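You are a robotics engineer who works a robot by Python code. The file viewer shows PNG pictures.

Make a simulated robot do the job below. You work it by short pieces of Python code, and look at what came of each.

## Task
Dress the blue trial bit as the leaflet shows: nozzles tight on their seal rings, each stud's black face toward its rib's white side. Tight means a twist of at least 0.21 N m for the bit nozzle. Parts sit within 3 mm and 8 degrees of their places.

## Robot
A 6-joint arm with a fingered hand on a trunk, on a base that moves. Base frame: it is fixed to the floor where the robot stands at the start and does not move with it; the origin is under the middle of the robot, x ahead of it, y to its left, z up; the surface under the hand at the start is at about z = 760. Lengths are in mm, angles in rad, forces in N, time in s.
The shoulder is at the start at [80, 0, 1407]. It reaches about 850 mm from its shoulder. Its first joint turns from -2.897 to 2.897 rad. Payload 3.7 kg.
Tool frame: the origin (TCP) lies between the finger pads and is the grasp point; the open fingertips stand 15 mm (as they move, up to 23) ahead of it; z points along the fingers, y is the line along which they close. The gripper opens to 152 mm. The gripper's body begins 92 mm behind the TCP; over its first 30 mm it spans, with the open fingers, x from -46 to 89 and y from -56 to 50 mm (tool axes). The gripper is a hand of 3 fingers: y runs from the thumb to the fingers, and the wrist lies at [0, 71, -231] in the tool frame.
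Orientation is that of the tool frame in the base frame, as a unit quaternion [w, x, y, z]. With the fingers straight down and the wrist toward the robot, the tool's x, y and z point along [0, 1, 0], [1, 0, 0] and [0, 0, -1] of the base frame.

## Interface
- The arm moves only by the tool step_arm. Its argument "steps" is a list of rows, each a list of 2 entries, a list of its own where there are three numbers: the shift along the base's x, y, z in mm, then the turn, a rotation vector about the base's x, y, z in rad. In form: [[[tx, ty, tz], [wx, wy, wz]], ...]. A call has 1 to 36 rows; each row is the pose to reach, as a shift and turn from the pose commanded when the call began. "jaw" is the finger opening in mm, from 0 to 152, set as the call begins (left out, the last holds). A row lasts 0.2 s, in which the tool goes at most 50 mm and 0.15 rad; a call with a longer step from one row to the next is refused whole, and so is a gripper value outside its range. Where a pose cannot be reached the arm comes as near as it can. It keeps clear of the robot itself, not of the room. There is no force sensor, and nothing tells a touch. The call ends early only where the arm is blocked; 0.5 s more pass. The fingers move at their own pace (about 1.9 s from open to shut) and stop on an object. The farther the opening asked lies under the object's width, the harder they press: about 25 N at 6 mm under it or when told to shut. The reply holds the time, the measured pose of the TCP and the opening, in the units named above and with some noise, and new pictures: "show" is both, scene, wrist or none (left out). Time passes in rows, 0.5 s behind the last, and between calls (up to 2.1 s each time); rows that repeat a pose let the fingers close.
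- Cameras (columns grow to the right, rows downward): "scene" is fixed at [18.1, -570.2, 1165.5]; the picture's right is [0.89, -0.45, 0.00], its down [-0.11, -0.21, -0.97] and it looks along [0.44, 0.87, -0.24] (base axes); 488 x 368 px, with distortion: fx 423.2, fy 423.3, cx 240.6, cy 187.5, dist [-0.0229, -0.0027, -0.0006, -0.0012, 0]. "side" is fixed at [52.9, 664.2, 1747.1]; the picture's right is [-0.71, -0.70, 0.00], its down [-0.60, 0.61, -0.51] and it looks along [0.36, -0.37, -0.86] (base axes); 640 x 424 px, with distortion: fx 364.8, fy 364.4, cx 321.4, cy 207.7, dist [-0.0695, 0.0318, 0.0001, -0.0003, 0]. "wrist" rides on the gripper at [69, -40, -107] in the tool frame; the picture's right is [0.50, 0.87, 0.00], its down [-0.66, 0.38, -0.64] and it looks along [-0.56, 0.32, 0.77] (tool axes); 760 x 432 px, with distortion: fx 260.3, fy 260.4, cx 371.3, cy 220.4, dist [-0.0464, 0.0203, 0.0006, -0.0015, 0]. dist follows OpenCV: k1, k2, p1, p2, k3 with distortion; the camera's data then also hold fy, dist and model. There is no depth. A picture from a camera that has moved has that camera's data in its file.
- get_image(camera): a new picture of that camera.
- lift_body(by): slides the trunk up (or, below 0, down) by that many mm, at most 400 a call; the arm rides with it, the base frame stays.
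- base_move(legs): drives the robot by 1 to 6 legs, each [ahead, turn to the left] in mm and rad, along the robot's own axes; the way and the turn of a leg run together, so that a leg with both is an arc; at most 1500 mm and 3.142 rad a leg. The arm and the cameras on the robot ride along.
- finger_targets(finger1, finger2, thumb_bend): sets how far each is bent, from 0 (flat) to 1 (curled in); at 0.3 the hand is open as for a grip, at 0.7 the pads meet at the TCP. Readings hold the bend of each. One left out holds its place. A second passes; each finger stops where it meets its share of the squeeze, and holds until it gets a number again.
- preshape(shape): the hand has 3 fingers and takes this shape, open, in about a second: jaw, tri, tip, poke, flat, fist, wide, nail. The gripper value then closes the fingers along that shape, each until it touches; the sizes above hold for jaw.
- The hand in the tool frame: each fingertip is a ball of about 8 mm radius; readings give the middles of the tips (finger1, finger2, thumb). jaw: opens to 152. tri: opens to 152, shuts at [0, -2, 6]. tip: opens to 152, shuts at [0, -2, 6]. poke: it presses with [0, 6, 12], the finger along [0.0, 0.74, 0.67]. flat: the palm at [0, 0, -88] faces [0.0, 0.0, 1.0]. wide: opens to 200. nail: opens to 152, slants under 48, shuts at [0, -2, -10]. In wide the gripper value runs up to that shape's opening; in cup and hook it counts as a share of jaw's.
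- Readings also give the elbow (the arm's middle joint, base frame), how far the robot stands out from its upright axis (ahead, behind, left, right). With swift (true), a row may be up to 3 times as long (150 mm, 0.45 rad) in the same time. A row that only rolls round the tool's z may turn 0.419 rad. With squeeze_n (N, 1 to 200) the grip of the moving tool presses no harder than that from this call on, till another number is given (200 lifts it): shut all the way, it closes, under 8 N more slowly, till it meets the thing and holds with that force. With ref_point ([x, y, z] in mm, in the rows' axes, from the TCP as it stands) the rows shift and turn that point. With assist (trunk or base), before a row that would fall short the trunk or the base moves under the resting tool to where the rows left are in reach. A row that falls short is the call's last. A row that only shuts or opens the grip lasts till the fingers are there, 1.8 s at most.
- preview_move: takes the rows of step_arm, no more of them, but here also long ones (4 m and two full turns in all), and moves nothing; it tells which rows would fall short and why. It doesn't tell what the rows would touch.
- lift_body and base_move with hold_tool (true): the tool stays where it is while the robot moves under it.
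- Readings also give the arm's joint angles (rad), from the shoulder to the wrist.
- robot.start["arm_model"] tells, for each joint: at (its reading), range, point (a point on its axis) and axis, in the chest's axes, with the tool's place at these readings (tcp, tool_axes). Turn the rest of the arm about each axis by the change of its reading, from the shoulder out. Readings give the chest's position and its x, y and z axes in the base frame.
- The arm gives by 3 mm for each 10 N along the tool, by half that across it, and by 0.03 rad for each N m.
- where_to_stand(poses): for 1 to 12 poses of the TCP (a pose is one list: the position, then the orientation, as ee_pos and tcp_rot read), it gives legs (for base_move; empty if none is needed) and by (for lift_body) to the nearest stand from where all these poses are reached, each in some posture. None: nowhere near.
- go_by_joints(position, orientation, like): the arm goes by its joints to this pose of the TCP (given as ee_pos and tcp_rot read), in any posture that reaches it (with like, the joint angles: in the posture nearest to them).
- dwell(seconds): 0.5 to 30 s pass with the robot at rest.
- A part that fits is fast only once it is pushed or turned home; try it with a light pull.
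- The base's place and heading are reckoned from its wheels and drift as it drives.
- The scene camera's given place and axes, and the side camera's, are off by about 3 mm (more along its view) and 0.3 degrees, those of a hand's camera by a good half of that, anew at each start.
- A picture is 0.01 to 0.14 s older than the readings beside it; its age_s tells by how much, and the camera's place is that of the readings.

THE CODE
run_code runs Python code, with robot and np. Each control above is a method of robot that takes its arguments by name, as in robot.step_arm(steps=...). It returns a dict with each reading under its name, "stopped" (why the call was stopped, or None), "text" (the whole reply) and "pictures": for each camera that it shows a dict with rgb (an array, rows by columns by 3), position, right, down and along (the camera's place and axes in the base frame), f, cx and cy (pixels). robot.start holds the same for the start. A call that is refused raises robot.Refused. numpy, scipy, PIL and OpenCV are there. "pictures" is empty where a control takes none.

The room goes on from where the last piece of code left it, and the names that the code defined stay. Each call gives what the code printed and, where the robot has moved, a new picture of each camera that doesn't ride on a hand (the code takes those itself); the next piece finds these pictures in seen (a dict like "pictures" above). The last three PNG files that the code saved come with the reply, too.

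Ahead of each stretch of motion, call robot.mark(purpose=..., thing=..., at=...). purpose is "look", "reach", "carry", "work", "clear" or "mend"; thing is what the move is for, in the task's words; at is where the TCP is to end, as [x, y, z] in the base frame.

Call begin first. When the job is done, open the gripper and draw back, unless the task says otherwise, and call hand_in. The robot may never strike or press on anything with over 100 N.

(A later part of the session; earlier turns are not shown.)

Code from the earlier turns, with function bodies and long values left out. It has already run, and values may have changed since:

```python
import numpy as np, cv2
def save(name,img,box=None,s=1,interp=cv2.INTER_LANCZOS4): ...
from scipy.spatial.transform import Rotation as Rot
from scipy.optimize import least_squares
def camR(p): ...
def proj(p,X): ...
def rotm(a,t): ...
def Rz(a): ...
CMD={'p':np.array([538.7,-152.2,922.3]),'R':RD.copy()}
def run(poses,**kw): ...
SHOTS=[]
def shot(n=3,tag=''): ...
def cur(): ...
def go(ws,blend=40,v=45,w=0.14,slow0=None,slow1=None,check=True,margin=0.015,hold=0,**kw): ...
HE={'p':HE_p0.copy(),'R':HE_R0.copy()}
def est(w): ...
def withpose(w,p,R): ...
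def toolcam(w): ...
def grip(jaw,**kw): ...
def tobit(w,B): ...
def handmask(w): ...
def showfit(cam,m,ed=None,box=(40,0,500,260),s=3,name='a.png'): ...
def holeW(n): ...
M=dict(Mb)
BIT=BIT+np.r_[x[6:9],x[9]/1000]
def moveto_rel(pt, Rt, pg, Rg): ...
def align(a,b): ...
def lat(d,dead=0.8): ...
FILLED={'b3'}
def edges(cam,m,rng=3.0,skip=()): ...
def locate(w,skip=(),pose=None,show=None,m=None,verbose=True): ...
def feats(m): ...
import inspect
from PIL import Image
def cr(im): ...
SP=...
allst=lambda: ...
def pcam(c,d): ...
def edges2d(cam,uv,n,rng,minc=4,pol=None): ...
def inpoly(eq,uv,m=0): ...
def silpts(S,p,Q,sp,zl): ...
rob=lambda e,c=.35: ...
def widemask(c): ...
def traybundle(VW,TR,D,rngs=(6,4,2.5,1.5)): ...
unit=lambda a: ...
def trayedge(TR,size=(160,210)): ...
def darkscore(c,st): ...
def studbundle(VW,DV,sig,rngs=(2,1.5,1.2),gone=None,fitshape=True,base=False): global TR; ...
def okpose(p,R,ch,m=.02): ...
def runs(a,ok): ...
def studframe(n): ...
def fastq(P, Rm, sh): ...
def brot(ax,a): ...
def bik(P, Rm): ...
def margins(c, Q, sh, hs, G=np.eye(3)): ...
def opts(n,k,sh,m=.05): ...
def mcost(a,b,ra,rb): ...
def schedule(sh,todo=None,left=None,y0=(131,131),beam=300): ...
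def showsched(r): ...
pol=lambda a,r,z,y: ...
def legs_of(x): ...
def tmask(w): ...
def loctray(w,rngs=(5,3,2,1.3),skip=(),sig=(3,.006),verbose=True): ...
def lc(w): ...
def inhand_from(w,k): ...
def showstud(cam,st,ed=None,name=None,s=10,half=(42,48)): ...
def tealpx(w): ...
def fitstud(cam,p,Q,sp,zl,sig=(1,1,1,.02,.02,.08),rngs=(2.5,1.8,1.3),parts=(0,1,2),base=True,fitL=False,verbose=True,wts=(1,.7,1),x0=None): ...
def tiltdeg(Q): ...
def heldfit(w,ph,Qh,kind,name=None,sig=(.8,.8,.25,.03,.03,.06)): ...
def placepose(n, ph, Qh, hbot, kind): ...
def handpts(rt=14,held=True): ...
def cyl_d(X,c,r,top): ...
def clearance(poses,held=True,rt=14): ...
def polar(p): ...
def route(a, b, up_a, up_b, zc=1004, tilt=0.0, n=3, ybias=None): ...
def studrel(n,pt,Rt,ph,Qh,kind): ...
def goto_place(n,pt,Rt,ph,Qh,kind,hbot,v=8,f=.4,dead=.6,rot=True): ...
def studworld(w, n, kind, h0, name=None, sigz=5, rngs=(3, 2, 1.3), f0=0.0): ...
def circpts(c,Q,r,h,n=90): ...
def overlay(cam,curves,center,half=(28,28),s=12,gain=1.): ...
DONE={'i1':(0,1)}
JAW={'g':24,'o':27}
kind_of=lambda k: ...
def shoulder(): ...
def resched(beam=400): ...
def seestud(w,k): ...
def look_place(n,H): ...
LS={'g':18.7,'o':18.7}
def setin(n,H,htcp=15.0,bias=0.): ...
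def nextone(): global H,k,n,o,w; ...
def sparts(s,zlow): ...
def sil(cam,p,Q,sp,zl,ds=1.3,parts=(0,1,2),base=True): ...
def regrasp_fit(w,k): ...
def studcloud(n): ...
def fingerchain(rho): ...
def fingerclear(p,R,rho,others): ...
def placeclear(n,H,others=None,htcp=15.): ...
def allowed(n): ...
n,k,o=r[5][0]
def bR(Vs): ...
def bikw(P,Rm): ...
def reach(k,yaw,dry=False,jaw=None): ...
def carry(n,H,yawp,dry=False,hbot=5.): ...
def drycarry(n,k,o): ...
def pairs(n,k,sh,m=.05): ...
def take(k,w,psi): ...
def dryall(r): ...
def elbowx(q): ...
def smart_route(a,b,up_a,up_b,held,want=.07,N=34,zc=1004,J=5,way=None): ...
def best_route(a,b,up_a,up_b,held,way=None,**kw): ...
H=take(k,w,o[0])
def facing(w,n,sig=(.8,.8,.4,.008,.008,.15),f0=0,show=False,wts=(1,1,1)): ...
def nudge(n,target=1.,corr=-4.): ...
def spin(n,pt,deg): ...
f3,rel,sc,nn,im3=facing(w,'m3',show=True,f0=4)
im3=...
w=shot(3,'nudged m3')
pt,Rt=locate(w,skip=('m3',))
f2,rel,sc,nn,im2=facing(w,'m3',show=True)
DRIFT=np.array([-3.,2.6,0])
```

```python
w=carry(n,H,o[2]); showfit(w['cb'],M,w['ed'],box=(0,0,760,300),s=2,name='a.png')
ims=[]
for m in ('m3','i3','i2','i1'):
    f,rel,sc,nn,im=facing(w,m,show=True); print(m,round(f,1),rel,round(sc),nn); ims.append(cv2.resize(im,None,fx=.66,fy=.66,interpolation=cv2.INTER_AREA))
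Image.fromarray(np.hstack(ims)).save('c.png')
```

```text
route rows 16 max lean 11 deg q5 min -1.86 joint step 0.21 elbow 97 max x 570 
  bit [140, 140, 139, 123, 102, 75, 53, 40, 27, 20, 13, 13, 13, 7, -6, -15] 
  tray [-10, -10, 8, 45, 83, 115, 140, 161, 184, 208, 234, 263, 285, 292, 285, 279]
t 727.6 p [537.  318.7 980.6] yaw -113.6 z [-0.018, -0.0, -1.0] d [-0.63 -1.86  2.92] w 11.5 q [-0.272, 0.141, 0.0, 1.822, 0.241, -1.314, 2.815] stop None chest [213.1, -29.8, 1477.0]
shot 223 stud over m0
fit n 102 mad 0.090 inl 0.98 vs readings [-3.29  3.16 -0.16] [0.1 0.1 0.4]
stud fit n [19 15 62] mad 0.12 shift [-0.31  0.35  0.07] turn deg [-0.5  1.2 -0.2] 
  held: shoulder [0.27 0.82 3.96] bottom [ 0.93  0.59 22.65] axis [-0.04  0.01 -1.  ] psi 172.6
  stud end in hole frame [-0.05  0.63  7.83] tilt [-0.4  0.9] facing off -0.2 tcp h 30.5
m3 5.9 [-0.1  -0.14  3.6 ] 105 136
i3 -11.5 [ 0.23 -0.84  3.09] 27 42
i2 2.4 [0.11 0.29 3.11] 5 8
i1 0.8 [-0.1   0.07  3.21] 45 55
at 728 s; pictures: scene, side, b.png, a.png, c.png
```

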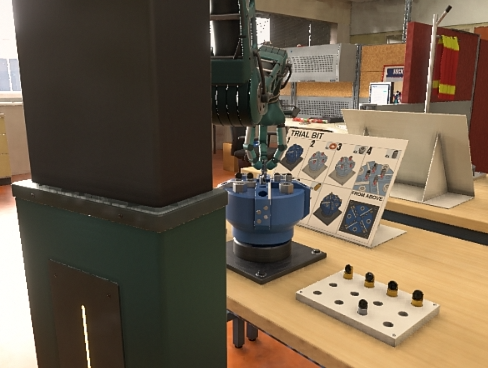

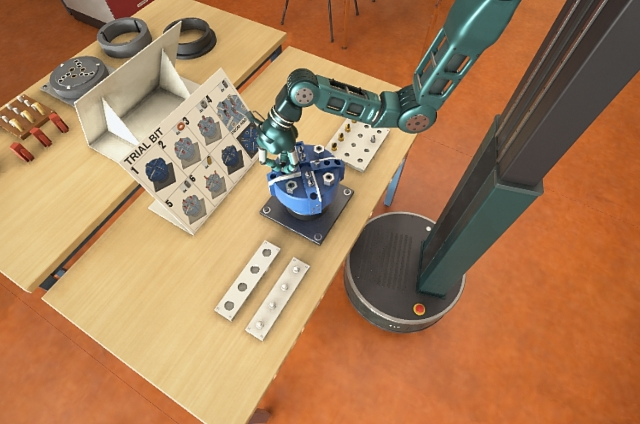

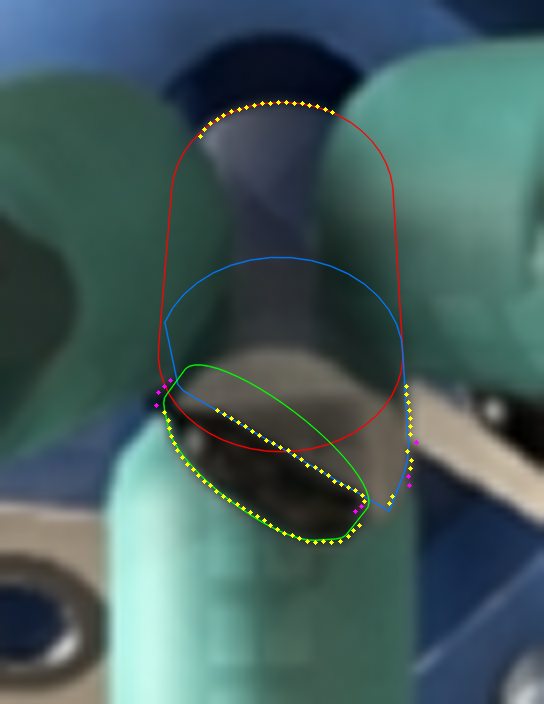

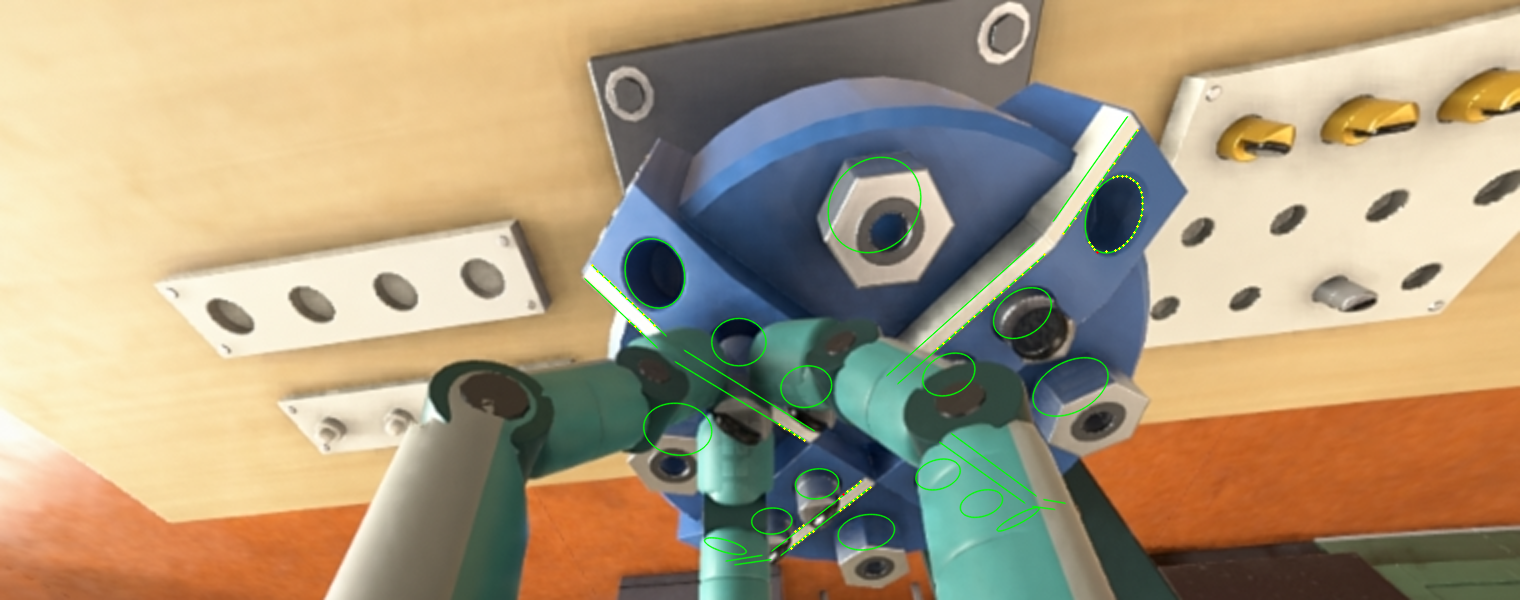

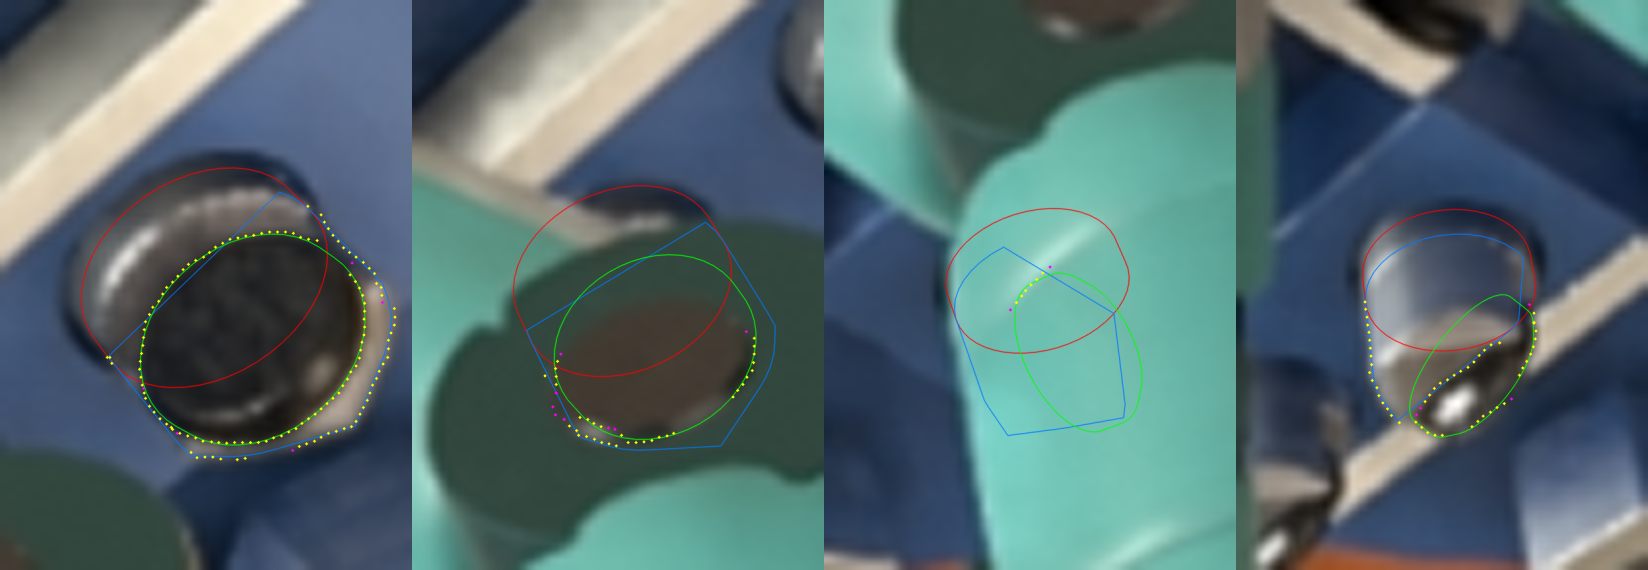

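```python
def handpoly(w,grow=1.5):
    # picture mask of the hand from its colours plus a capsule model of the fingers (catches the dark and white parts)
    if 'hpoly' in w: return w['hpoly']
    m=np.zeros((432,760),np.uint8); tc=toolcam(w); T3=np.array(w['st']['fingertips'])
    for t,a in zip(T3,(30,150,270)):
        e=np.array([np.cos(np.radians(a)),np.sin(np.radians(a)),0]); rho=t[:2]@e[:2]
        K=np.array([[rho,6,9.5],[rho+11.5,-10.6,12.5],[rho+39,-35,15.5],[rho*.5+42,-85,15.5]])
        for A,B in zip(K[:-1],K[1:]):
            for s in np.linspace(0,1,14):
                r_,z_,rr=A+(B-A)*s; X=e*r_+[0,0,z_]; d=np.random.RandomState(0).randn(60,3); P=X+d/np.linalg.norm(d,axis=1,keepdims=True)*(rr+grow*.3)
                if ((P-tc['position'])@tc['along']).min()<8: continue
                uv=np.clip(proj(tc,P),-2000,2000); cv2.fillConvexPoly(m,cv2.convexHull(np.round(uv).astype(np.int32)),1)
    m[362:]=1; w['hpoly']=(m>0)|handmask(w); return w['hpoly']
w=SHOTS[223]; im=w['rgb'].copy(); im[handpoly(w)]=(im[handpoly(w)]*.5+[100,0,0]).astype(np.uint8); save('a.png',im,None,2)
```

```text
at 728 s; pictures: a.png
```

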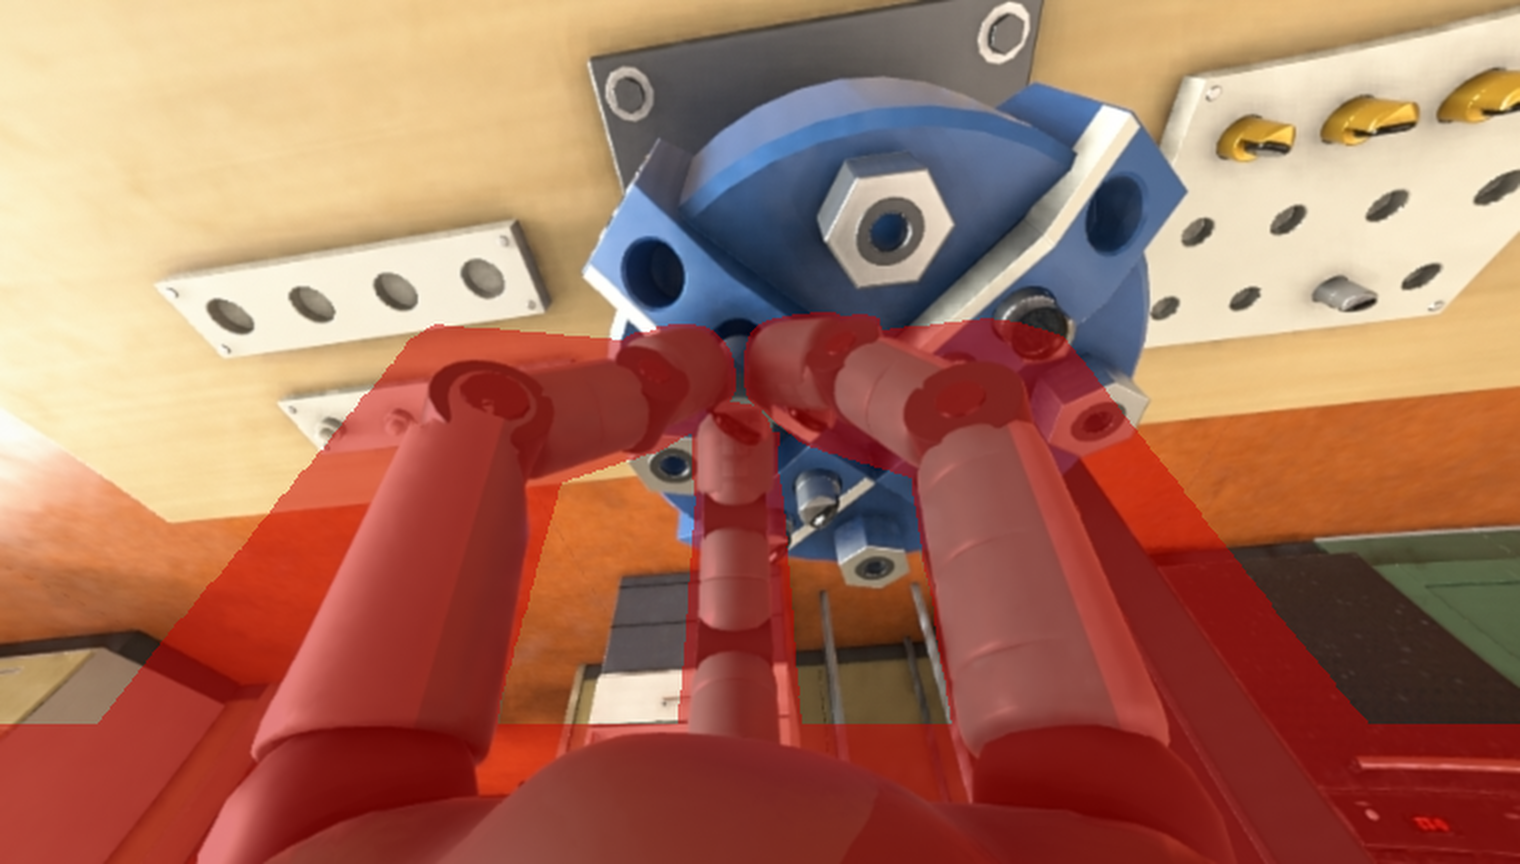

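```python
exec(inspect.getsource(handpoly).replace('[[rho,6,9.5],[rho+11.5,-10.6,12.5],[rho+39,-35,15.5],[rho*.5+42,-85,15.5]]','[[rho,6,8.8],[rho+11.5,-10.6,11],[rho+35,-36,11.5],[rho*.5+36,-85,11.]]'))
SHOTS[223].pop('hpoly')
NZH={b:18.55 for b in ('b0','b1','b2','b3')}; NZO={b:np.zeros(3) for b in NZH}
def nozring(b):
    a=np.linspace(0,2*np.pi,40,endpoint=False); d=np.c_[np.cos(a),np.sin(a),0*a]; return holeW(b)[0]+NZO[b]+[0,0,NZH[b]]+8.6*d,d
def locate2(w,skip=(),filled=None,verbose=True,store=True):
    filled=tuple(FILLED if filled is None else filled); pt0,Rt0=w['loc']; pe,Re=est(w); hm=handpoly(w); c0=withpose(w,pt0,Rt0); c0['mask']=hm; c0.pop('spl',None); d=np.zeros(6); sg=np.r_[2,2,2,.004,.004,.004]
    Xb=feats(M)[0]@Rz(BIT[3]).T+BIT[:3]; ids=feats(M)[2]
    for rg in (2,1.5):
        cc=pcam(c0,d); cb=tobit(cc,BIT); cb['mask']=hm; idx,pt,nn=edges(cb,M,rg,tuple(skip)+filled); X=[Xb[idx]];P=[pt];N=[nn]; nb=len(idx)
        for b in NZH:
            Y,dd=nozring(b); uv=proj(cc,Y); t=proj(cc,Y+.1*np.c_[-dd[:,1],dd[:,0],dd[:,2]])-uv; t/=np.linalg.norm(t,axis=1,keepdims=True); n_=np.c_[-t[:,1],t[:,0]]; n_*=np.sign((n_*(uv-uv.mean(0))).sum(1))[:,None]
            ok,p_=edges2d(c0,uv,n_,rg,minc=8,pol=np.ones(len(uv)))
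            if ok.sum()>10: X.append(Y[ok]);P.append(p_[ok]);N.append(n_[ok])
        X,P,N=map(np.vstack,(X,P,N)); E=lambda y:((proj(pcam(c0,y*sg),X)-P)*N).sum(1)
        r=least_squares(lambda y:np.r_[rob(E(y),.3),y*.5],d/sg); d=r.x*sg
    cf=pcam(c0,d); Rt=camR(cf).T@HE['R']; pt=cf['position']-Rt@HE['p']; e=E(r.x)
    if verbose: print('  fit2 n',nb,len(e)-nb,'inl %.2f %.2f'%(np.mean(np.abs(e[:nb])<.5),np.mean(np.abs(e[nb:])<.5) if len(e)>nb else 0),'moved',pt-pt0,(Rot.from_matrix(Rt@Rt0.T).as_rotvec()*1e3).round(1))
    if store: w['loc']=(pt,Rt); w['q']=float(np.mean(np.abs(e)<.5))
    return pt,Rt
B4=('b0','b1','b2','b3')
for i,fl in ((167,B4+('i1',)),(182,B4+('i1','i2')),(188,B4+('i1','i2','i0')),(195,B4+('i0','i1','i2','i3')),(202,B4+('i0','i1','i2','i3','m1')),(208,B4+('i0','i1','i2','i3','m1','m3')),(223,tuple(FILLED)+('m0',))):
    print(i,end=''); locate2(SHOTS[i],filled=fl,store=False)
# nozzle rim centres from the well-located pictures
for b in B4:
    ob=[]
    for i in (167,168,171,182,188,189,195,202,208):
        ww=SHOTS[i]; cam=withpose(ww,*ww['loc']); cam['mask']=handpoly(ww); cam.pop('spl',None); Y,dd=nozring(b); uv=proj(cam,Y); n_=uv-uv.mean(0); t=np.roll(uv,-1,0)-np.roll(uv,1,0); t/=np.linalg.norm(t,axis=1,keepdims=True); m_=np.c_[-t[:,1],t[:,0]]; m_*=np.sign((m_*n_).sum(1))[:,None]
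        ok,p_=edges2d(cam,uv,m_,1.8,minc=8,pol=np.ones(40))
        if ok.sum()>20: ob.append((cam,ok,p_[ok],m_[ok]))
    Y,dd=nozring(b); r=least_squares(lambda x:np.concatenate([rob(((proj(c,(Y+x[:3]+x[3]*dd)[ok])-p_)*m_).sum(1)) for c,ok,p_,m_ in ob]),np.zeros(4)); print(b,len(ob),r.x,'height %.2f'%(18.55+r.x[2])); NZO[b]=r.x[:3]
im=w['rgb'].copy(); im[handpoly(w)]=(im[handpoly(w)]*.5+[100,0,0]).astype(np.uint8); save('a.png',im,None,1.5)
```

```text
167  fit2 n 259 111 inl 0.98 0.89 moved [ 0.02 -0.07  0.17] [2.4 0.9 0. ]
182  fit2 n 259 107 inl 0.98 0.93 moved [-0.07  0.04 -0.  ] [ 0.1 -2.4 -1.2]
188  fit2 n 267 103 inl 0.96 0.87 moved [-0.03 -0.03  0.08] [ 1.9 -0.8 -0.2]
195  fit2 n 204 120 inl 0.96 0.87 moved [0.01 0.17 0.04] [-0.9  0.4 -0.9]
202  fit2 n 210 93 inl 0.93 0.94 moved [0.04 0.18 0.04] [-1.4  1.4 -1.3]
208  fit2 n 214 125 inl 0.97 0.89 moved [0.01 0.05 0.08] [ 0.1 -0.7 -0.2]
223  fit2 n 123 151 inl 0.96 0.91 moved [0.22 0.14 0.16] [ 0.3  1.1 -1.4]
b0 7 [ 0.03 -0.33  0.06 -0.03] height 18.61
b1 7 [-0.01 -0.21  0.12 -0.07] height 18.67
b2 2 [ 0.07 -0.14  0.02  0.  ] height 18.57
b3 9 [-0.02 -0.18  0.05 -0.05] height 18.60
at 728 s; pictures: a.png
```

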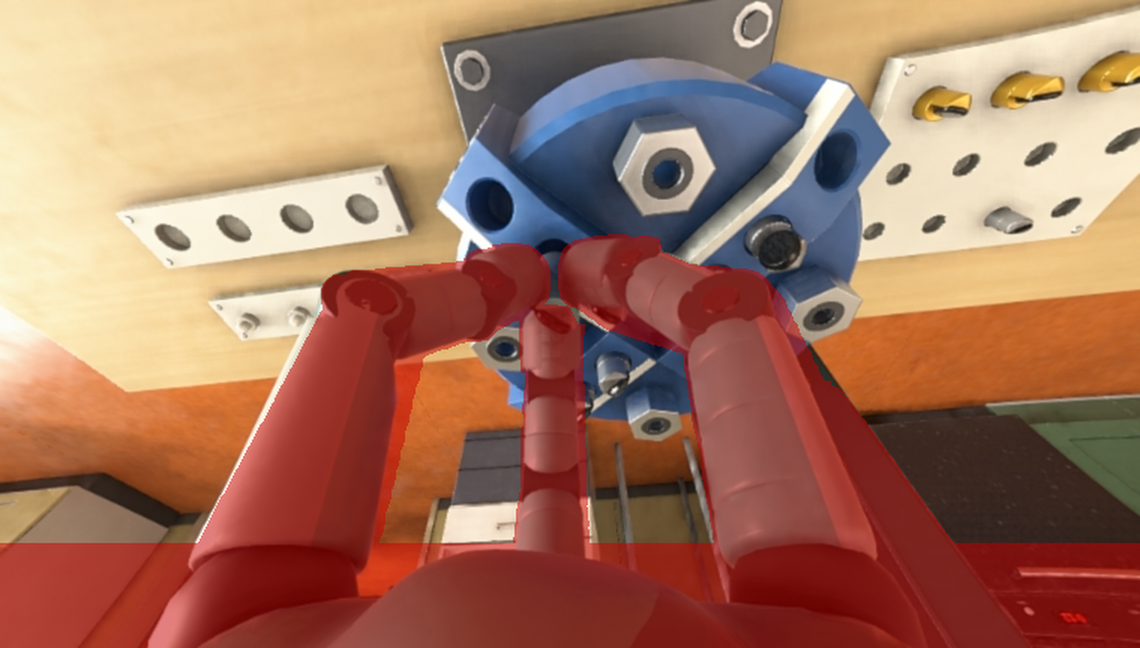

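```python
_locate1=locate
def locate(w,skip=(),**kw):
    _locate1(w,skip=skip,**kw); return locate2(w,skip=skip)
locate2(w,skip=(n,)); H['rel']=studrel(n,*w['loc'],H['ph'],H['Qh'],'g')
setin(n,H,bias=-1.); print(facing(SHOTS[-1],n)[:4])
```

```text
fit2 n 125 151 inl 0.97 0.93 moved [0.21 0.02 0.15] [ 0.5  1.8 -1. ]
  stud end in hole frame [-0.17  0.52  7.98] tilt [-0.4  0.8] facing off -0.3 tcp h 30.6
t 729.3 p [538.8 320.1 964.4] yaw -114.1 z [-0.029, -0.002, -1.0] d [ 0.93 -0.71  1.35] w 11.9 q [-0.269, 0.136, 0.0, 1.768, 0.246, -1.264, 2.812] stop None chest [211.8, -31.4, 1476.9]
shot 224 stud in m0
fit n 94 mad 0.092 inl 0.96 vs readings [-3.67  2.59 -0.01] [-0.2  0.6 -1. ]
  fit2 n 104 159 inl 0.97 0.94 moved [0.2  0.04 0.13] [ 0.2  2.  -1.3]
  stud end in hole frame [ 0.27  0.89 -8.35] tilt [0.1 0.4] facing off 0.2 tcp h 14.3
  m0: shoulder 11.42 over the mouth, side [-0.2   0.26] facing off -0.8 tilt [-0.5 -0.4] score 61/79
t 730.8 p [536.9 317.4 965.1] yaw -114.1 z [-0.031, -0.004, -1.0] d [-0.97 -3.41  2.05] w 22.5 q [-0.269, 0.134, 0.0, 1.768, 0.246, -1.265, 2.812] stop None chest [213.1, -32.4, 1477.2]
tips [[16.4, 9.3, 5.8], [-16.4, 9.9, 6.8], [-0.7, -17.3, 6.4]] [0.65, 0.64, 0.64]
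shot 225 stud let go m0
fit n 93 mad 0.099 inl 1.00 vs readings [-3.91  3.55 -1.19] [-0.6 -0.1 -1.2]
  fit2 n 101 143 inl 0.98 0.93 moved [0.26 0.04 0.2 ] [ 1.1  1.9 -1.8]
  m0: shoulder 3.10 over the mouth, side [-0.09  0.08] facing off -5.2 tilt [ 0. -0.] score 61/79
(np.float64(-5.191473500018056), array([-0.21,  0.1 ,  3.23]), 63.706894542015945, 78)
at 731 s; pictures: scene, side, c.png
```

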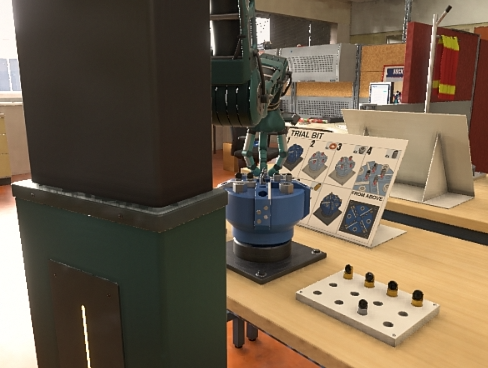

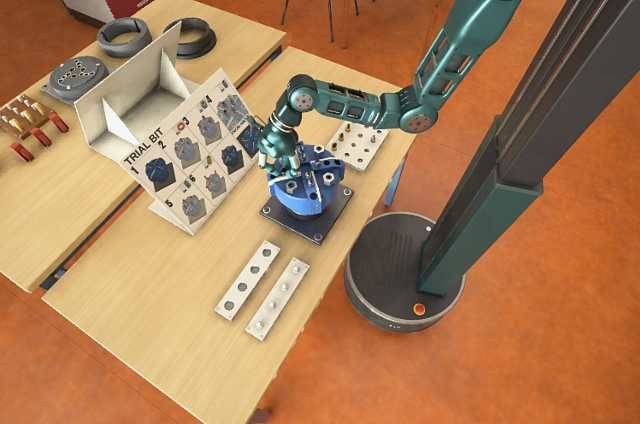

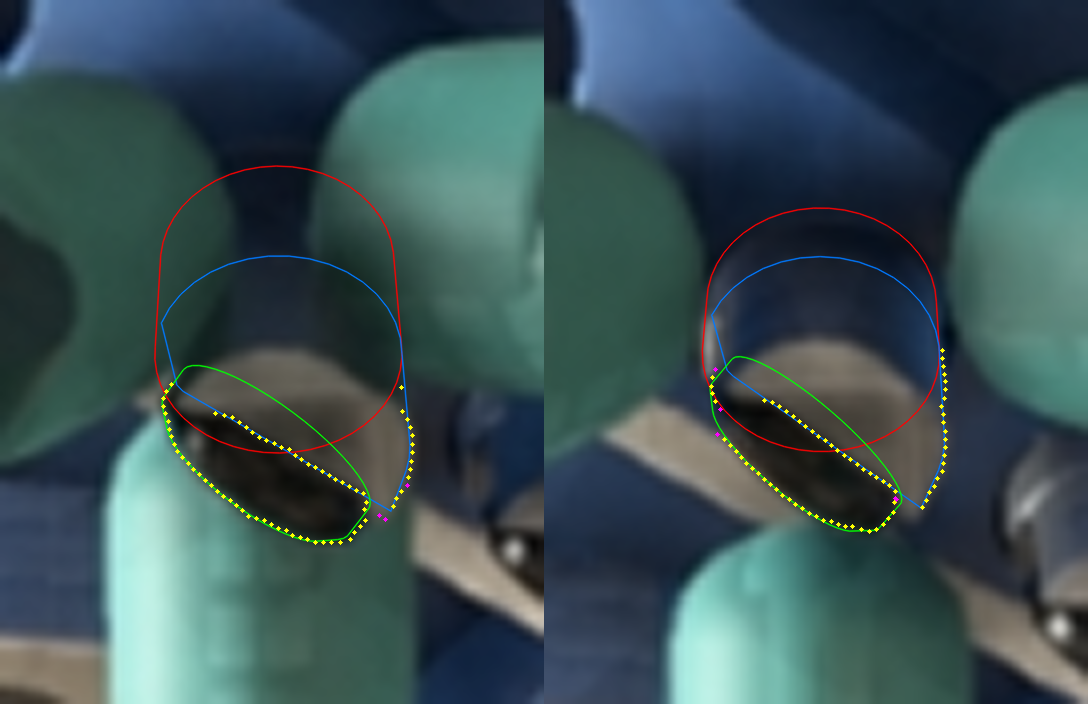

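```python
def head_grip(n,h=16.8,sq=6):
    w=SHOTS[-1]; pt,Rt=w['loc']; c,Q=studframe(n); kind='o' if n[0]=='o' else 'g'; f0=facing(w,n)[0]
    robot.mark(purpose='mend',thing=('gold' if kind=='o' else 'grey')+' stud',at=[float(x) for x in (c+Q[:,2]*h-DRIFT).round()])
    Rg=align(Rt[:,2],-Q[:,2])@Rt; d=Q.T@(c+Q[:,2]*h-pt); d=Q@lat(d,.4)
    if np.linalg.norm(d)>.8: go([moveto_rel(pt,Rt,pt+d,Rg)],v=5)
    grip(0,squeeze_n=sq)
    w=shot(3,'head gripped '+n); pt,Rt=locate(w,skip=(n,)); print(Q.T@(pt-c)); f1,rel,sc,nn,im1=facing(w,n,show=True,f0=f0+5); print('  gripped: facing %.1f'%f1,rel,round(sc),nn); Image.fromarray(im1).save('a.png'); return f1
f1=head_grip('m0')
```

```text
t 731.9 p [539.5 320.9 966.9] yaw -114.0 z [0.004, 0.001, -1.0] d [ 0.95 -0.38  1.16] w 22.9 q [-0.284, 0.122, 0.0, 1.787, 0.22, -1.241, 2.813] stop None chest [213.2, -32.3, 1477.2]
t 733.0 p [539.4 321.  967. ] yaw -114.0 z [0.002, 0.002, -1.0] d [ 0.85 -0.28  1.26] w 10.6 q [-0.284, 0.122, 0.0, 1.787, 0.22, -1.241, 2.813] stop None chest [213.0, -32.2, 1477.2]
tips [[11.7, 7.0, 6.0], [-12.0, 6.7, 5.5], [-0.5, -12.4, 5.1]] [0.67, 0.67, 0.67]
shot 226 head gripped m0
fit n 90 mad 0.094 inl 0.94 vs readings [-4.27  2.39 -1.26] [-0.1 -1.  -1.1]
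  fit2 n 101 160 inl 0.94 0.92 moved [0.22 0.05 0.17] [ 0.8  1.7 -1.9]
[ 0.1  -1.   16.02]
  gripped: facing -0.1 [0.59 0.46 3.29] 54 65
at 733 s; pictures: scene, side, a.png
```

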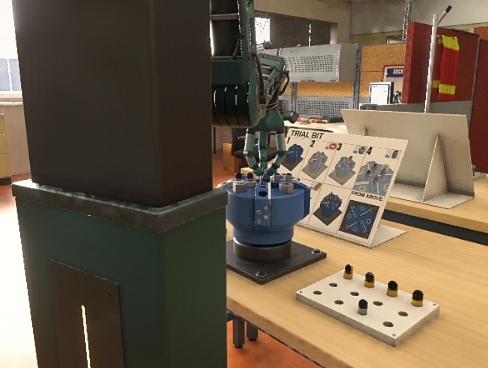

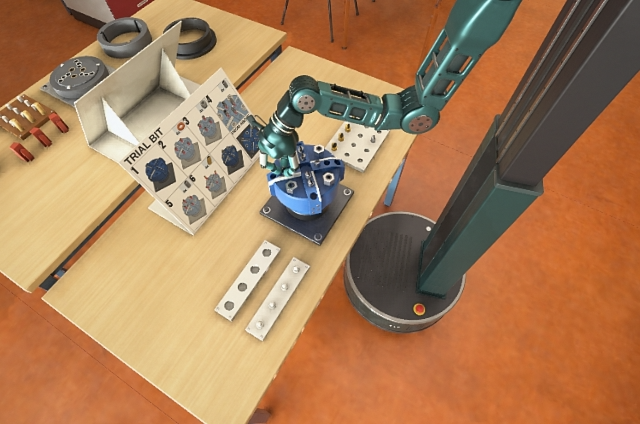

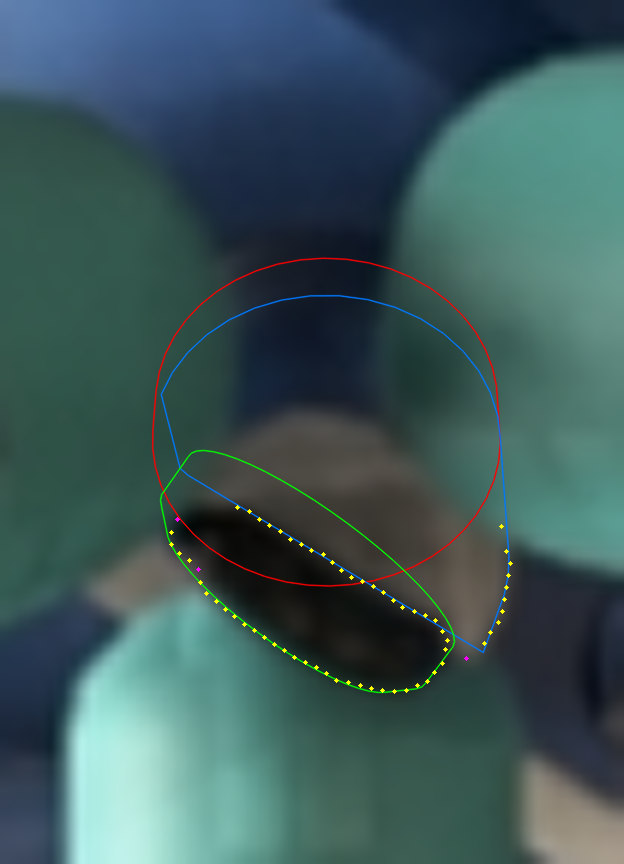

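```python
def letgo(n):
    kind='o' if n[0]=='o' else 'g'; grip(JAW[kind]); w=shot(3,'let go '+n); pt,Rt=locate(w,skip=(n,)); f2,rel,sc,nn,im2=facing(w,n,show=True); print('  let go: facing %.1f'%f2,rel,round(sc),nn); Image.fromarray(im2).save('a.png'); return f2
letgo('m0')
```

```text
t 734.3 p [539.3 320.9 966.9] yaw -114.0 z [0.002, 0.002, -1.0] d [ 0.75 -0.38  1.16] w 21.3 q [-0.284, 0.122, 0.0, 1.787, 0.22, -1.241, 2.813] stop None chest [213.1, -32.3, 1477.2]
tips [[16.3, 10.6, 6.3], [-17.3, 9.9, 6.3], [0.9, -18.7, 5.6]] [0.64, 0.64, 0.65]
shot 227 let go m0
fit n 90 mad 0.100 inl 0.96 vs readings [-4.3   2.34 -1.26] [-0.1 -0.9 -1.2]
  fit2 n 103 136 inl 0.93 0.93 moved [0.2  0.06 0.22] [ 1.1  1.4 -1.7]
  let go: facing 3.2 [ 0.1  -0.05  3.23] 57 77
at 734 s; pictures: scene, side, a.png
```

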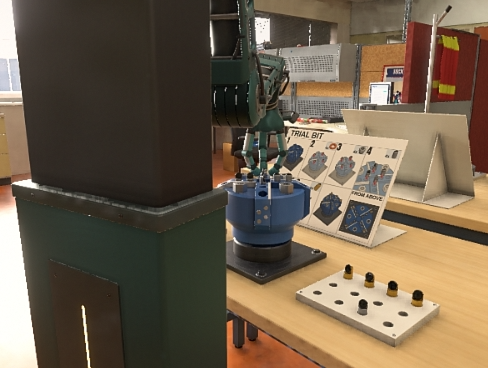

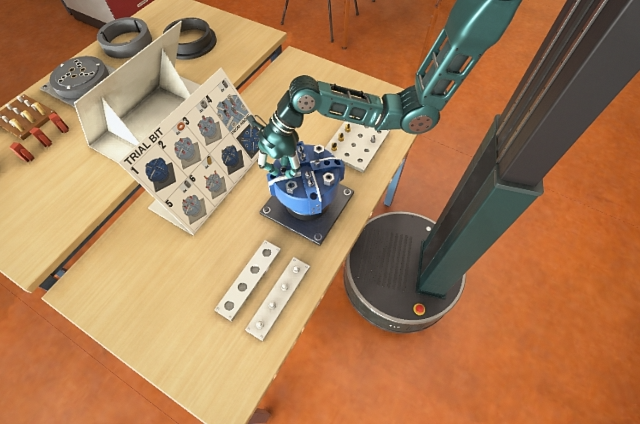

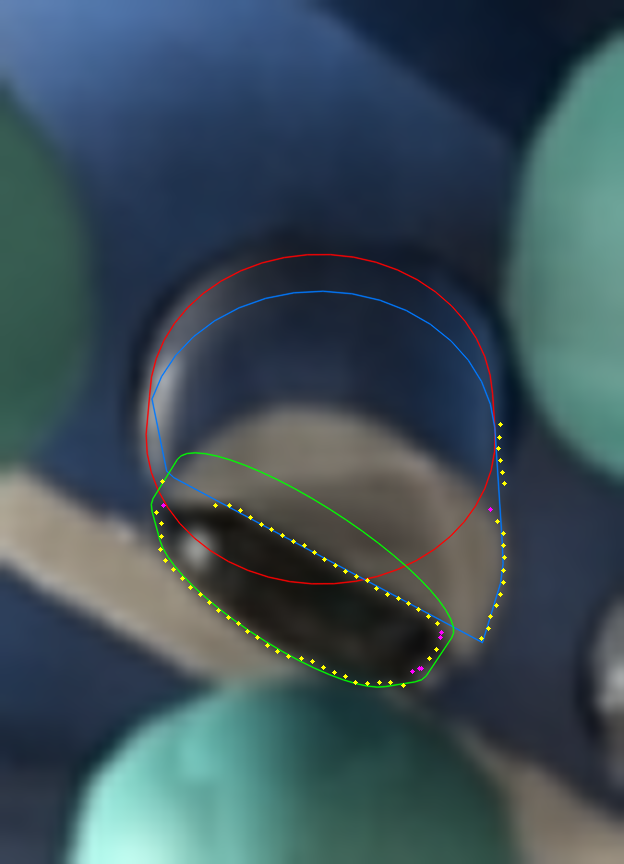

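```python
def setin(n,H,htcp=16.2,bias=0.,release=True):
    w=H['w']; pt,Rt=w['loc']; kind=H['kind']; ph,Qh=H['ph'],H['Qh']@Rz(np.radians(-bias)); assert w['q']>.85
    hb=htcp-(ph+Qh@[0,0,-LS[kind]])[2]; bot,rv=H['rel']
    if np.hypot(*bot[:2])>1.5:
        goto_place(n,pt,Rt,ph,Qh,kind,1.8); w=shot(2,'mouth '+n); pt,Rt=locate(w,skip=(n,)); bot,rv=studrel(n,pt,Rt,ph,Qh,kind)
    goto_place(n,pt,Rt,ph,Qh,kind,hb,v=5,f=min(.4,max(.1,(bot[2]-1.5)/(bot[2]-hb))),dead=.4)
    w=shot(2,'stud in '+n); pt,Rt=locate(w,skip=(n,)); bot,rv=studrel(n,pt,Rt,ph,Qh,kind); h,f,im1=studworld(w,n,kind,[bot[2]+LS[kind]])
    Image.fromarray(im1).save('c.png'); assert h<13.8 and w['q']>.8,'not in'
    if not release: return bot,rv
    pred=rv[2]+np.clip(.7-6*bot[1],-4.5,4); print('  expected after release %.1f'%pred)
    if abs(pred)>2.5: spin(n,pt,-pred*.85)
    grip(JAW[kind]); w=shot(3,'stud let go '+n); pt,Rt=locate(w,skip=(n,)); h,f,im2=studworld(w,n,kind,[3,6,10])
    Image.fromarray(np.hstack([im1,im2])).save('c.png'); FILLED.add(n); DONE[n]=H['k']; return h,f
ws=nextone()
```

```text
m2 (0, 2) psi 325 yaw -177 -> -66 rel -159 -> -113 margin 0.16
  route rows 16 max lean 0 deg q5 min -1.43 joint step 0.17 elbow 14 max x 539 
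  bit [-5, 8, 24, 26, 26, 26, 31, 39, 64, 87, 107, 129, 146, 153, 152, 152] 
  tray [275, 283, 289, 268, 242, 220, 200, 182, 166, 148, 123, 92, 57, 30, 12, 3]
t 737.9 p [520.6 -69.2 823.2] yaw -176.4 z [-0.0, 0.003, -1.0] d [ 1.44 -4.78  0.23] w 21.9 q [0.991, -0.283, 0.0, 1.656, 0.463, -0.798, 2.4] stop None chest [213.2, -32.4, 1477.2]
shot 228 over stud (0, 2)
tray fit n 308 mad 0.17 inl 0.83 vs readings [-5.13  5.21 -0.24] [-0.2 -0.6 -2.7]
stud fit n [20 25 51] mad 0.29 shift [-0.11 -0.2  -0.  ] turn deg [ 0.  -0.1  0.9] 
  facing 219.3
t 739.2 p [520.4 -66.9 790.7] yaw -176.4 z [0.0, -0.0, -1.0] d [ 0.88 -3.42 -0.65] w 22.0 q [0.986, -0.248, 0.0, 1.499, 0.522, -0.689, 2.32] stop None chest [212.9, -32.4, 1477.3]
shot 229 at stud (0, 2)
tray fit n 382 mad 0.20 inl 0.79 vs readings [-4.87  3.81  0.05] [ 1.2 -0.2 -2.6]
  tcp over tray [-0.63 -0.52 15.55]
stud fit n [35 35 44] mad 0.35 shift [-0.03 -0.24 -0.02] turn deg [ 0.  -0.1  1. ] 
  facing 220.3
t 740.4 p [520.1 -66.3 791.6] yaw -176.4 z [-0.0, 0.003, -1.0] d [ 0.58 -2.82  0.25] w 11.7 q [0.986, -0.25, 0.0, 1.499, 0.522, -0.688, 2.318] stop None chest [213.1, -32.3, 1477.2]
tips [[11.2, 6.2, 6.5], [-11.2, 7.6, 6.6], [0.7, -12.4, 5.2]] [0.68, 0.67, 0.67]
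shot 230 gripped (0, 2)
tray fit n 382 mad 0.19 inl 0.84 vs readings [-4.85  3.92 -0.34] [-0.3 -0.6 -2.5]
stud fit n [ 0 31 45] mad 0.31 shift [ 0.22 -0.26 -0.  ] turn deg [ 0.1 -0.  -0.1] 
  in hand [ 0.15 -0.75  3.82] [-0.01  0.   -1.  ]
  route rows 19 max lean 1 deg q5 min -1.85 joint step 0.14 elbow 23 max x 520 
  bit [157, 157, 156, 148, 140, 133, 121, 97, 75, 59, 47, 38, 29, 19, 19, 12, 7, -6, -16] 
  tray [-10, -10, 7, 30, 53, 77, 98, 116, 131, 144, 157, 172, 188, 203, 218, 231, 236, 229, 223]
every row is in reach {14: (4.6, 5.7), 17: (4.9, 5.8), 18.5: (5.1, 5.9), 20: (5.5, 6.1)}
at 740 s; pictures: scene, side, a.png
```

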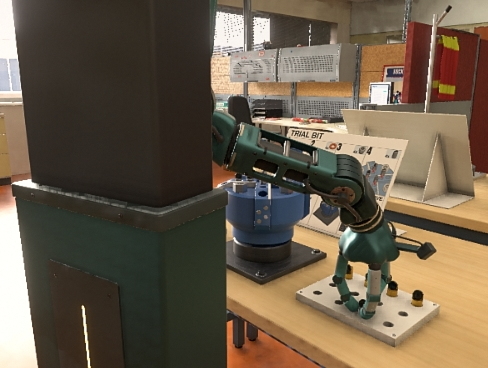

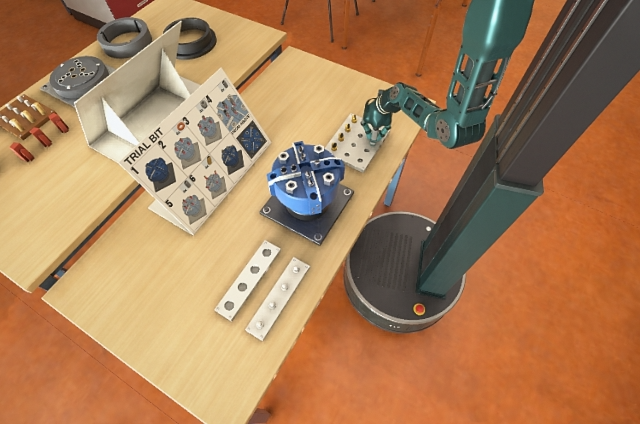

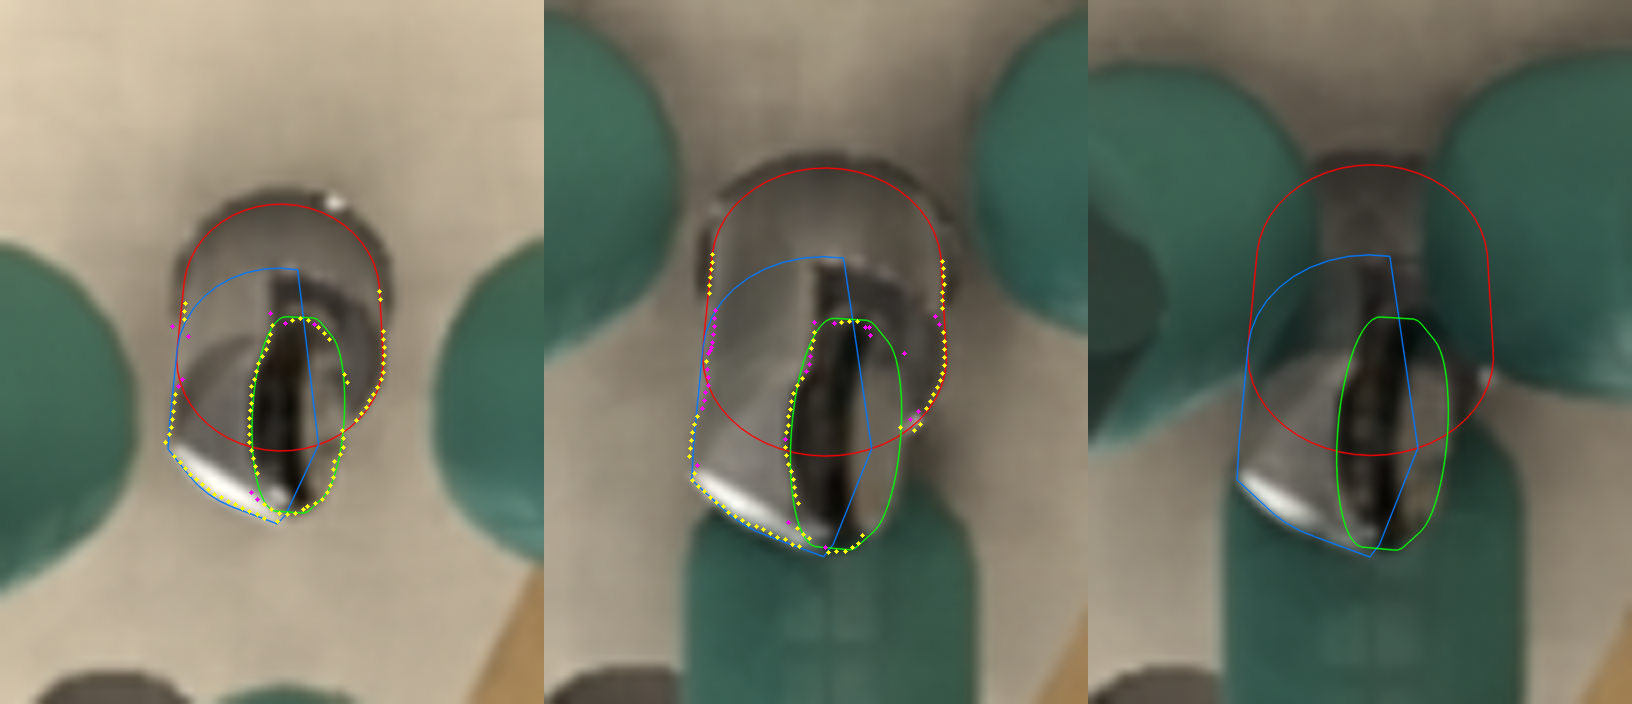

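```python
def seen_frac(w,m):
    cam=withpose(w,*w['loc']); c,Q=studframe(m); sp=SP['o' if m[0]=='o' else 'g']; P=np.vstack(sparts(sp,-3)[1:]); P=P[P[:,2]>4]; X=c+(P+[0,0,3.2])@Q.T
    if ((X-cam['position'])@cam['along']).min()<30: return 0,0,0
    uv=np.round(proj(cam,X)).astype(int); ok=(uv[:,0]>2)&(uv[:,0]<757)&(uv[:,1]>2)&(uv[:,1]<429); hm=handpoly(w)
    v=Q.T@(cam['position']-c); return float((ok&~hm[np.clip(uv[:,1],0,431),np.clip(uv[:,0],0,759)]).mean()),np.degrees(np.arctan2(v[1],v[0])),np.degrees(np.arctan2(np.hypot(*v[:2]),v[2]))
def survey(w,names=None,name='c.png',thr=.85):
    ims=[]
    for m in names or sorted(DONE):
        fr,az,zen=seen_frac(w,m)
        if fr<thr: continue
        f,rel,sc,nn,im=facing(w,m,show=True); print('  %s facing %.1f'%(m,f),rel,'score %d/%d'%(sc,nn),'seen %.2f from az %.0f zen %.0f'%(fr,az,zen))
        im=cv2.resize(im,(390,540),interpolation=cv2.INTER_AREA); cv2.putText(im,'%s %.1f'%(m,f),(8,28),0,.9,(255,255,255),2); ims.append(im)
    if ims and name:
        while len(ims)%4 and len(ims)>4: ims.append(ims[0]*0)
        Image.fromarray(np.vstack([np.hstack(ims[i:i+4]) for i in range(0,len(ims),4)])).save(name)
w=carry(n,H,o[2]); survey(w,thr=.7); save('a.png',w['rgb'],(0,0,760,300),2)
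```

```text
route rows 19 max lean 1 deg q5 min -1.85 joint step 0.14 elbow 23 max x 520 
  bit [157, 157, 156, 148, 140, 133, 121, 97, 75, 59, 47, 38, 29, 19, 19, 12, 7, -6, -16] 
  tray [-10, -10, 7, 30, 53, 77, 98, 116, 131, 144, 157, 172, 188, 203, 218, 231, 236, 229, 223]
t 744.7 p [475.8 214.1 979. ] yaw -67.7 z [-0.001, -0.006, -1.0] d [-0.44 -2.18  1.52] w 11.7 q [-0.03, -0.075, 0.0, 2.066, 0.7, -1.785, 1.979] stop None chest [213.1, -32.2, 1477.2]
shot 231 stud over m2
fit n 147 mad 0.101 inl 0.99 vs readings [-3.78  2.44 -0.8 ] [ 1.7  1.7 -4. ]
  fit2 n 154 62 inl 0.98 0.94 moved [0.06 0.03 0.16] [-1.2  1.6 -0.5]
stud fit n [24 20 60] mad 0.11 shift [ 0.04  0.31 -0.02] turn deg [0.2 0.6 1.5] 
  held: shoulder [ 0.42 -0.91  3.84] bottom [ 0.45 -1.12 22.54] axis [-0.    0.01 -1.  ] psi -51.8
  stud end in hole frame [-0.76 -1.45  5.53] tilt [0.  0.5] facing off 1.0 tcp h 28.1
  i1 facing 0.7 [-0.19  0.23  3.37] score 61/100 seen 1.00 from az 112 zen 19
  i2 facing 1.0 [0.06 0.15 3.25] score 68/113 seen 0.82 from az 77 zen 21
  i3 facing 3.3 [ 0.1  -0.35  3.58] score 115/161 seen 1.00 from az 50 zen 11
  m1 facing -1.5 [0.02 0.31 3.31] score 64/94 seen 1.00 from az 104 zen 28
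  m3 facing 5.1 [-0.38 -0.3   3.6 ] score 103/161 seen 1.00 from az 70 zen 20
at 745 s; pictures: scene, side, b.png, c.png, a.png
```

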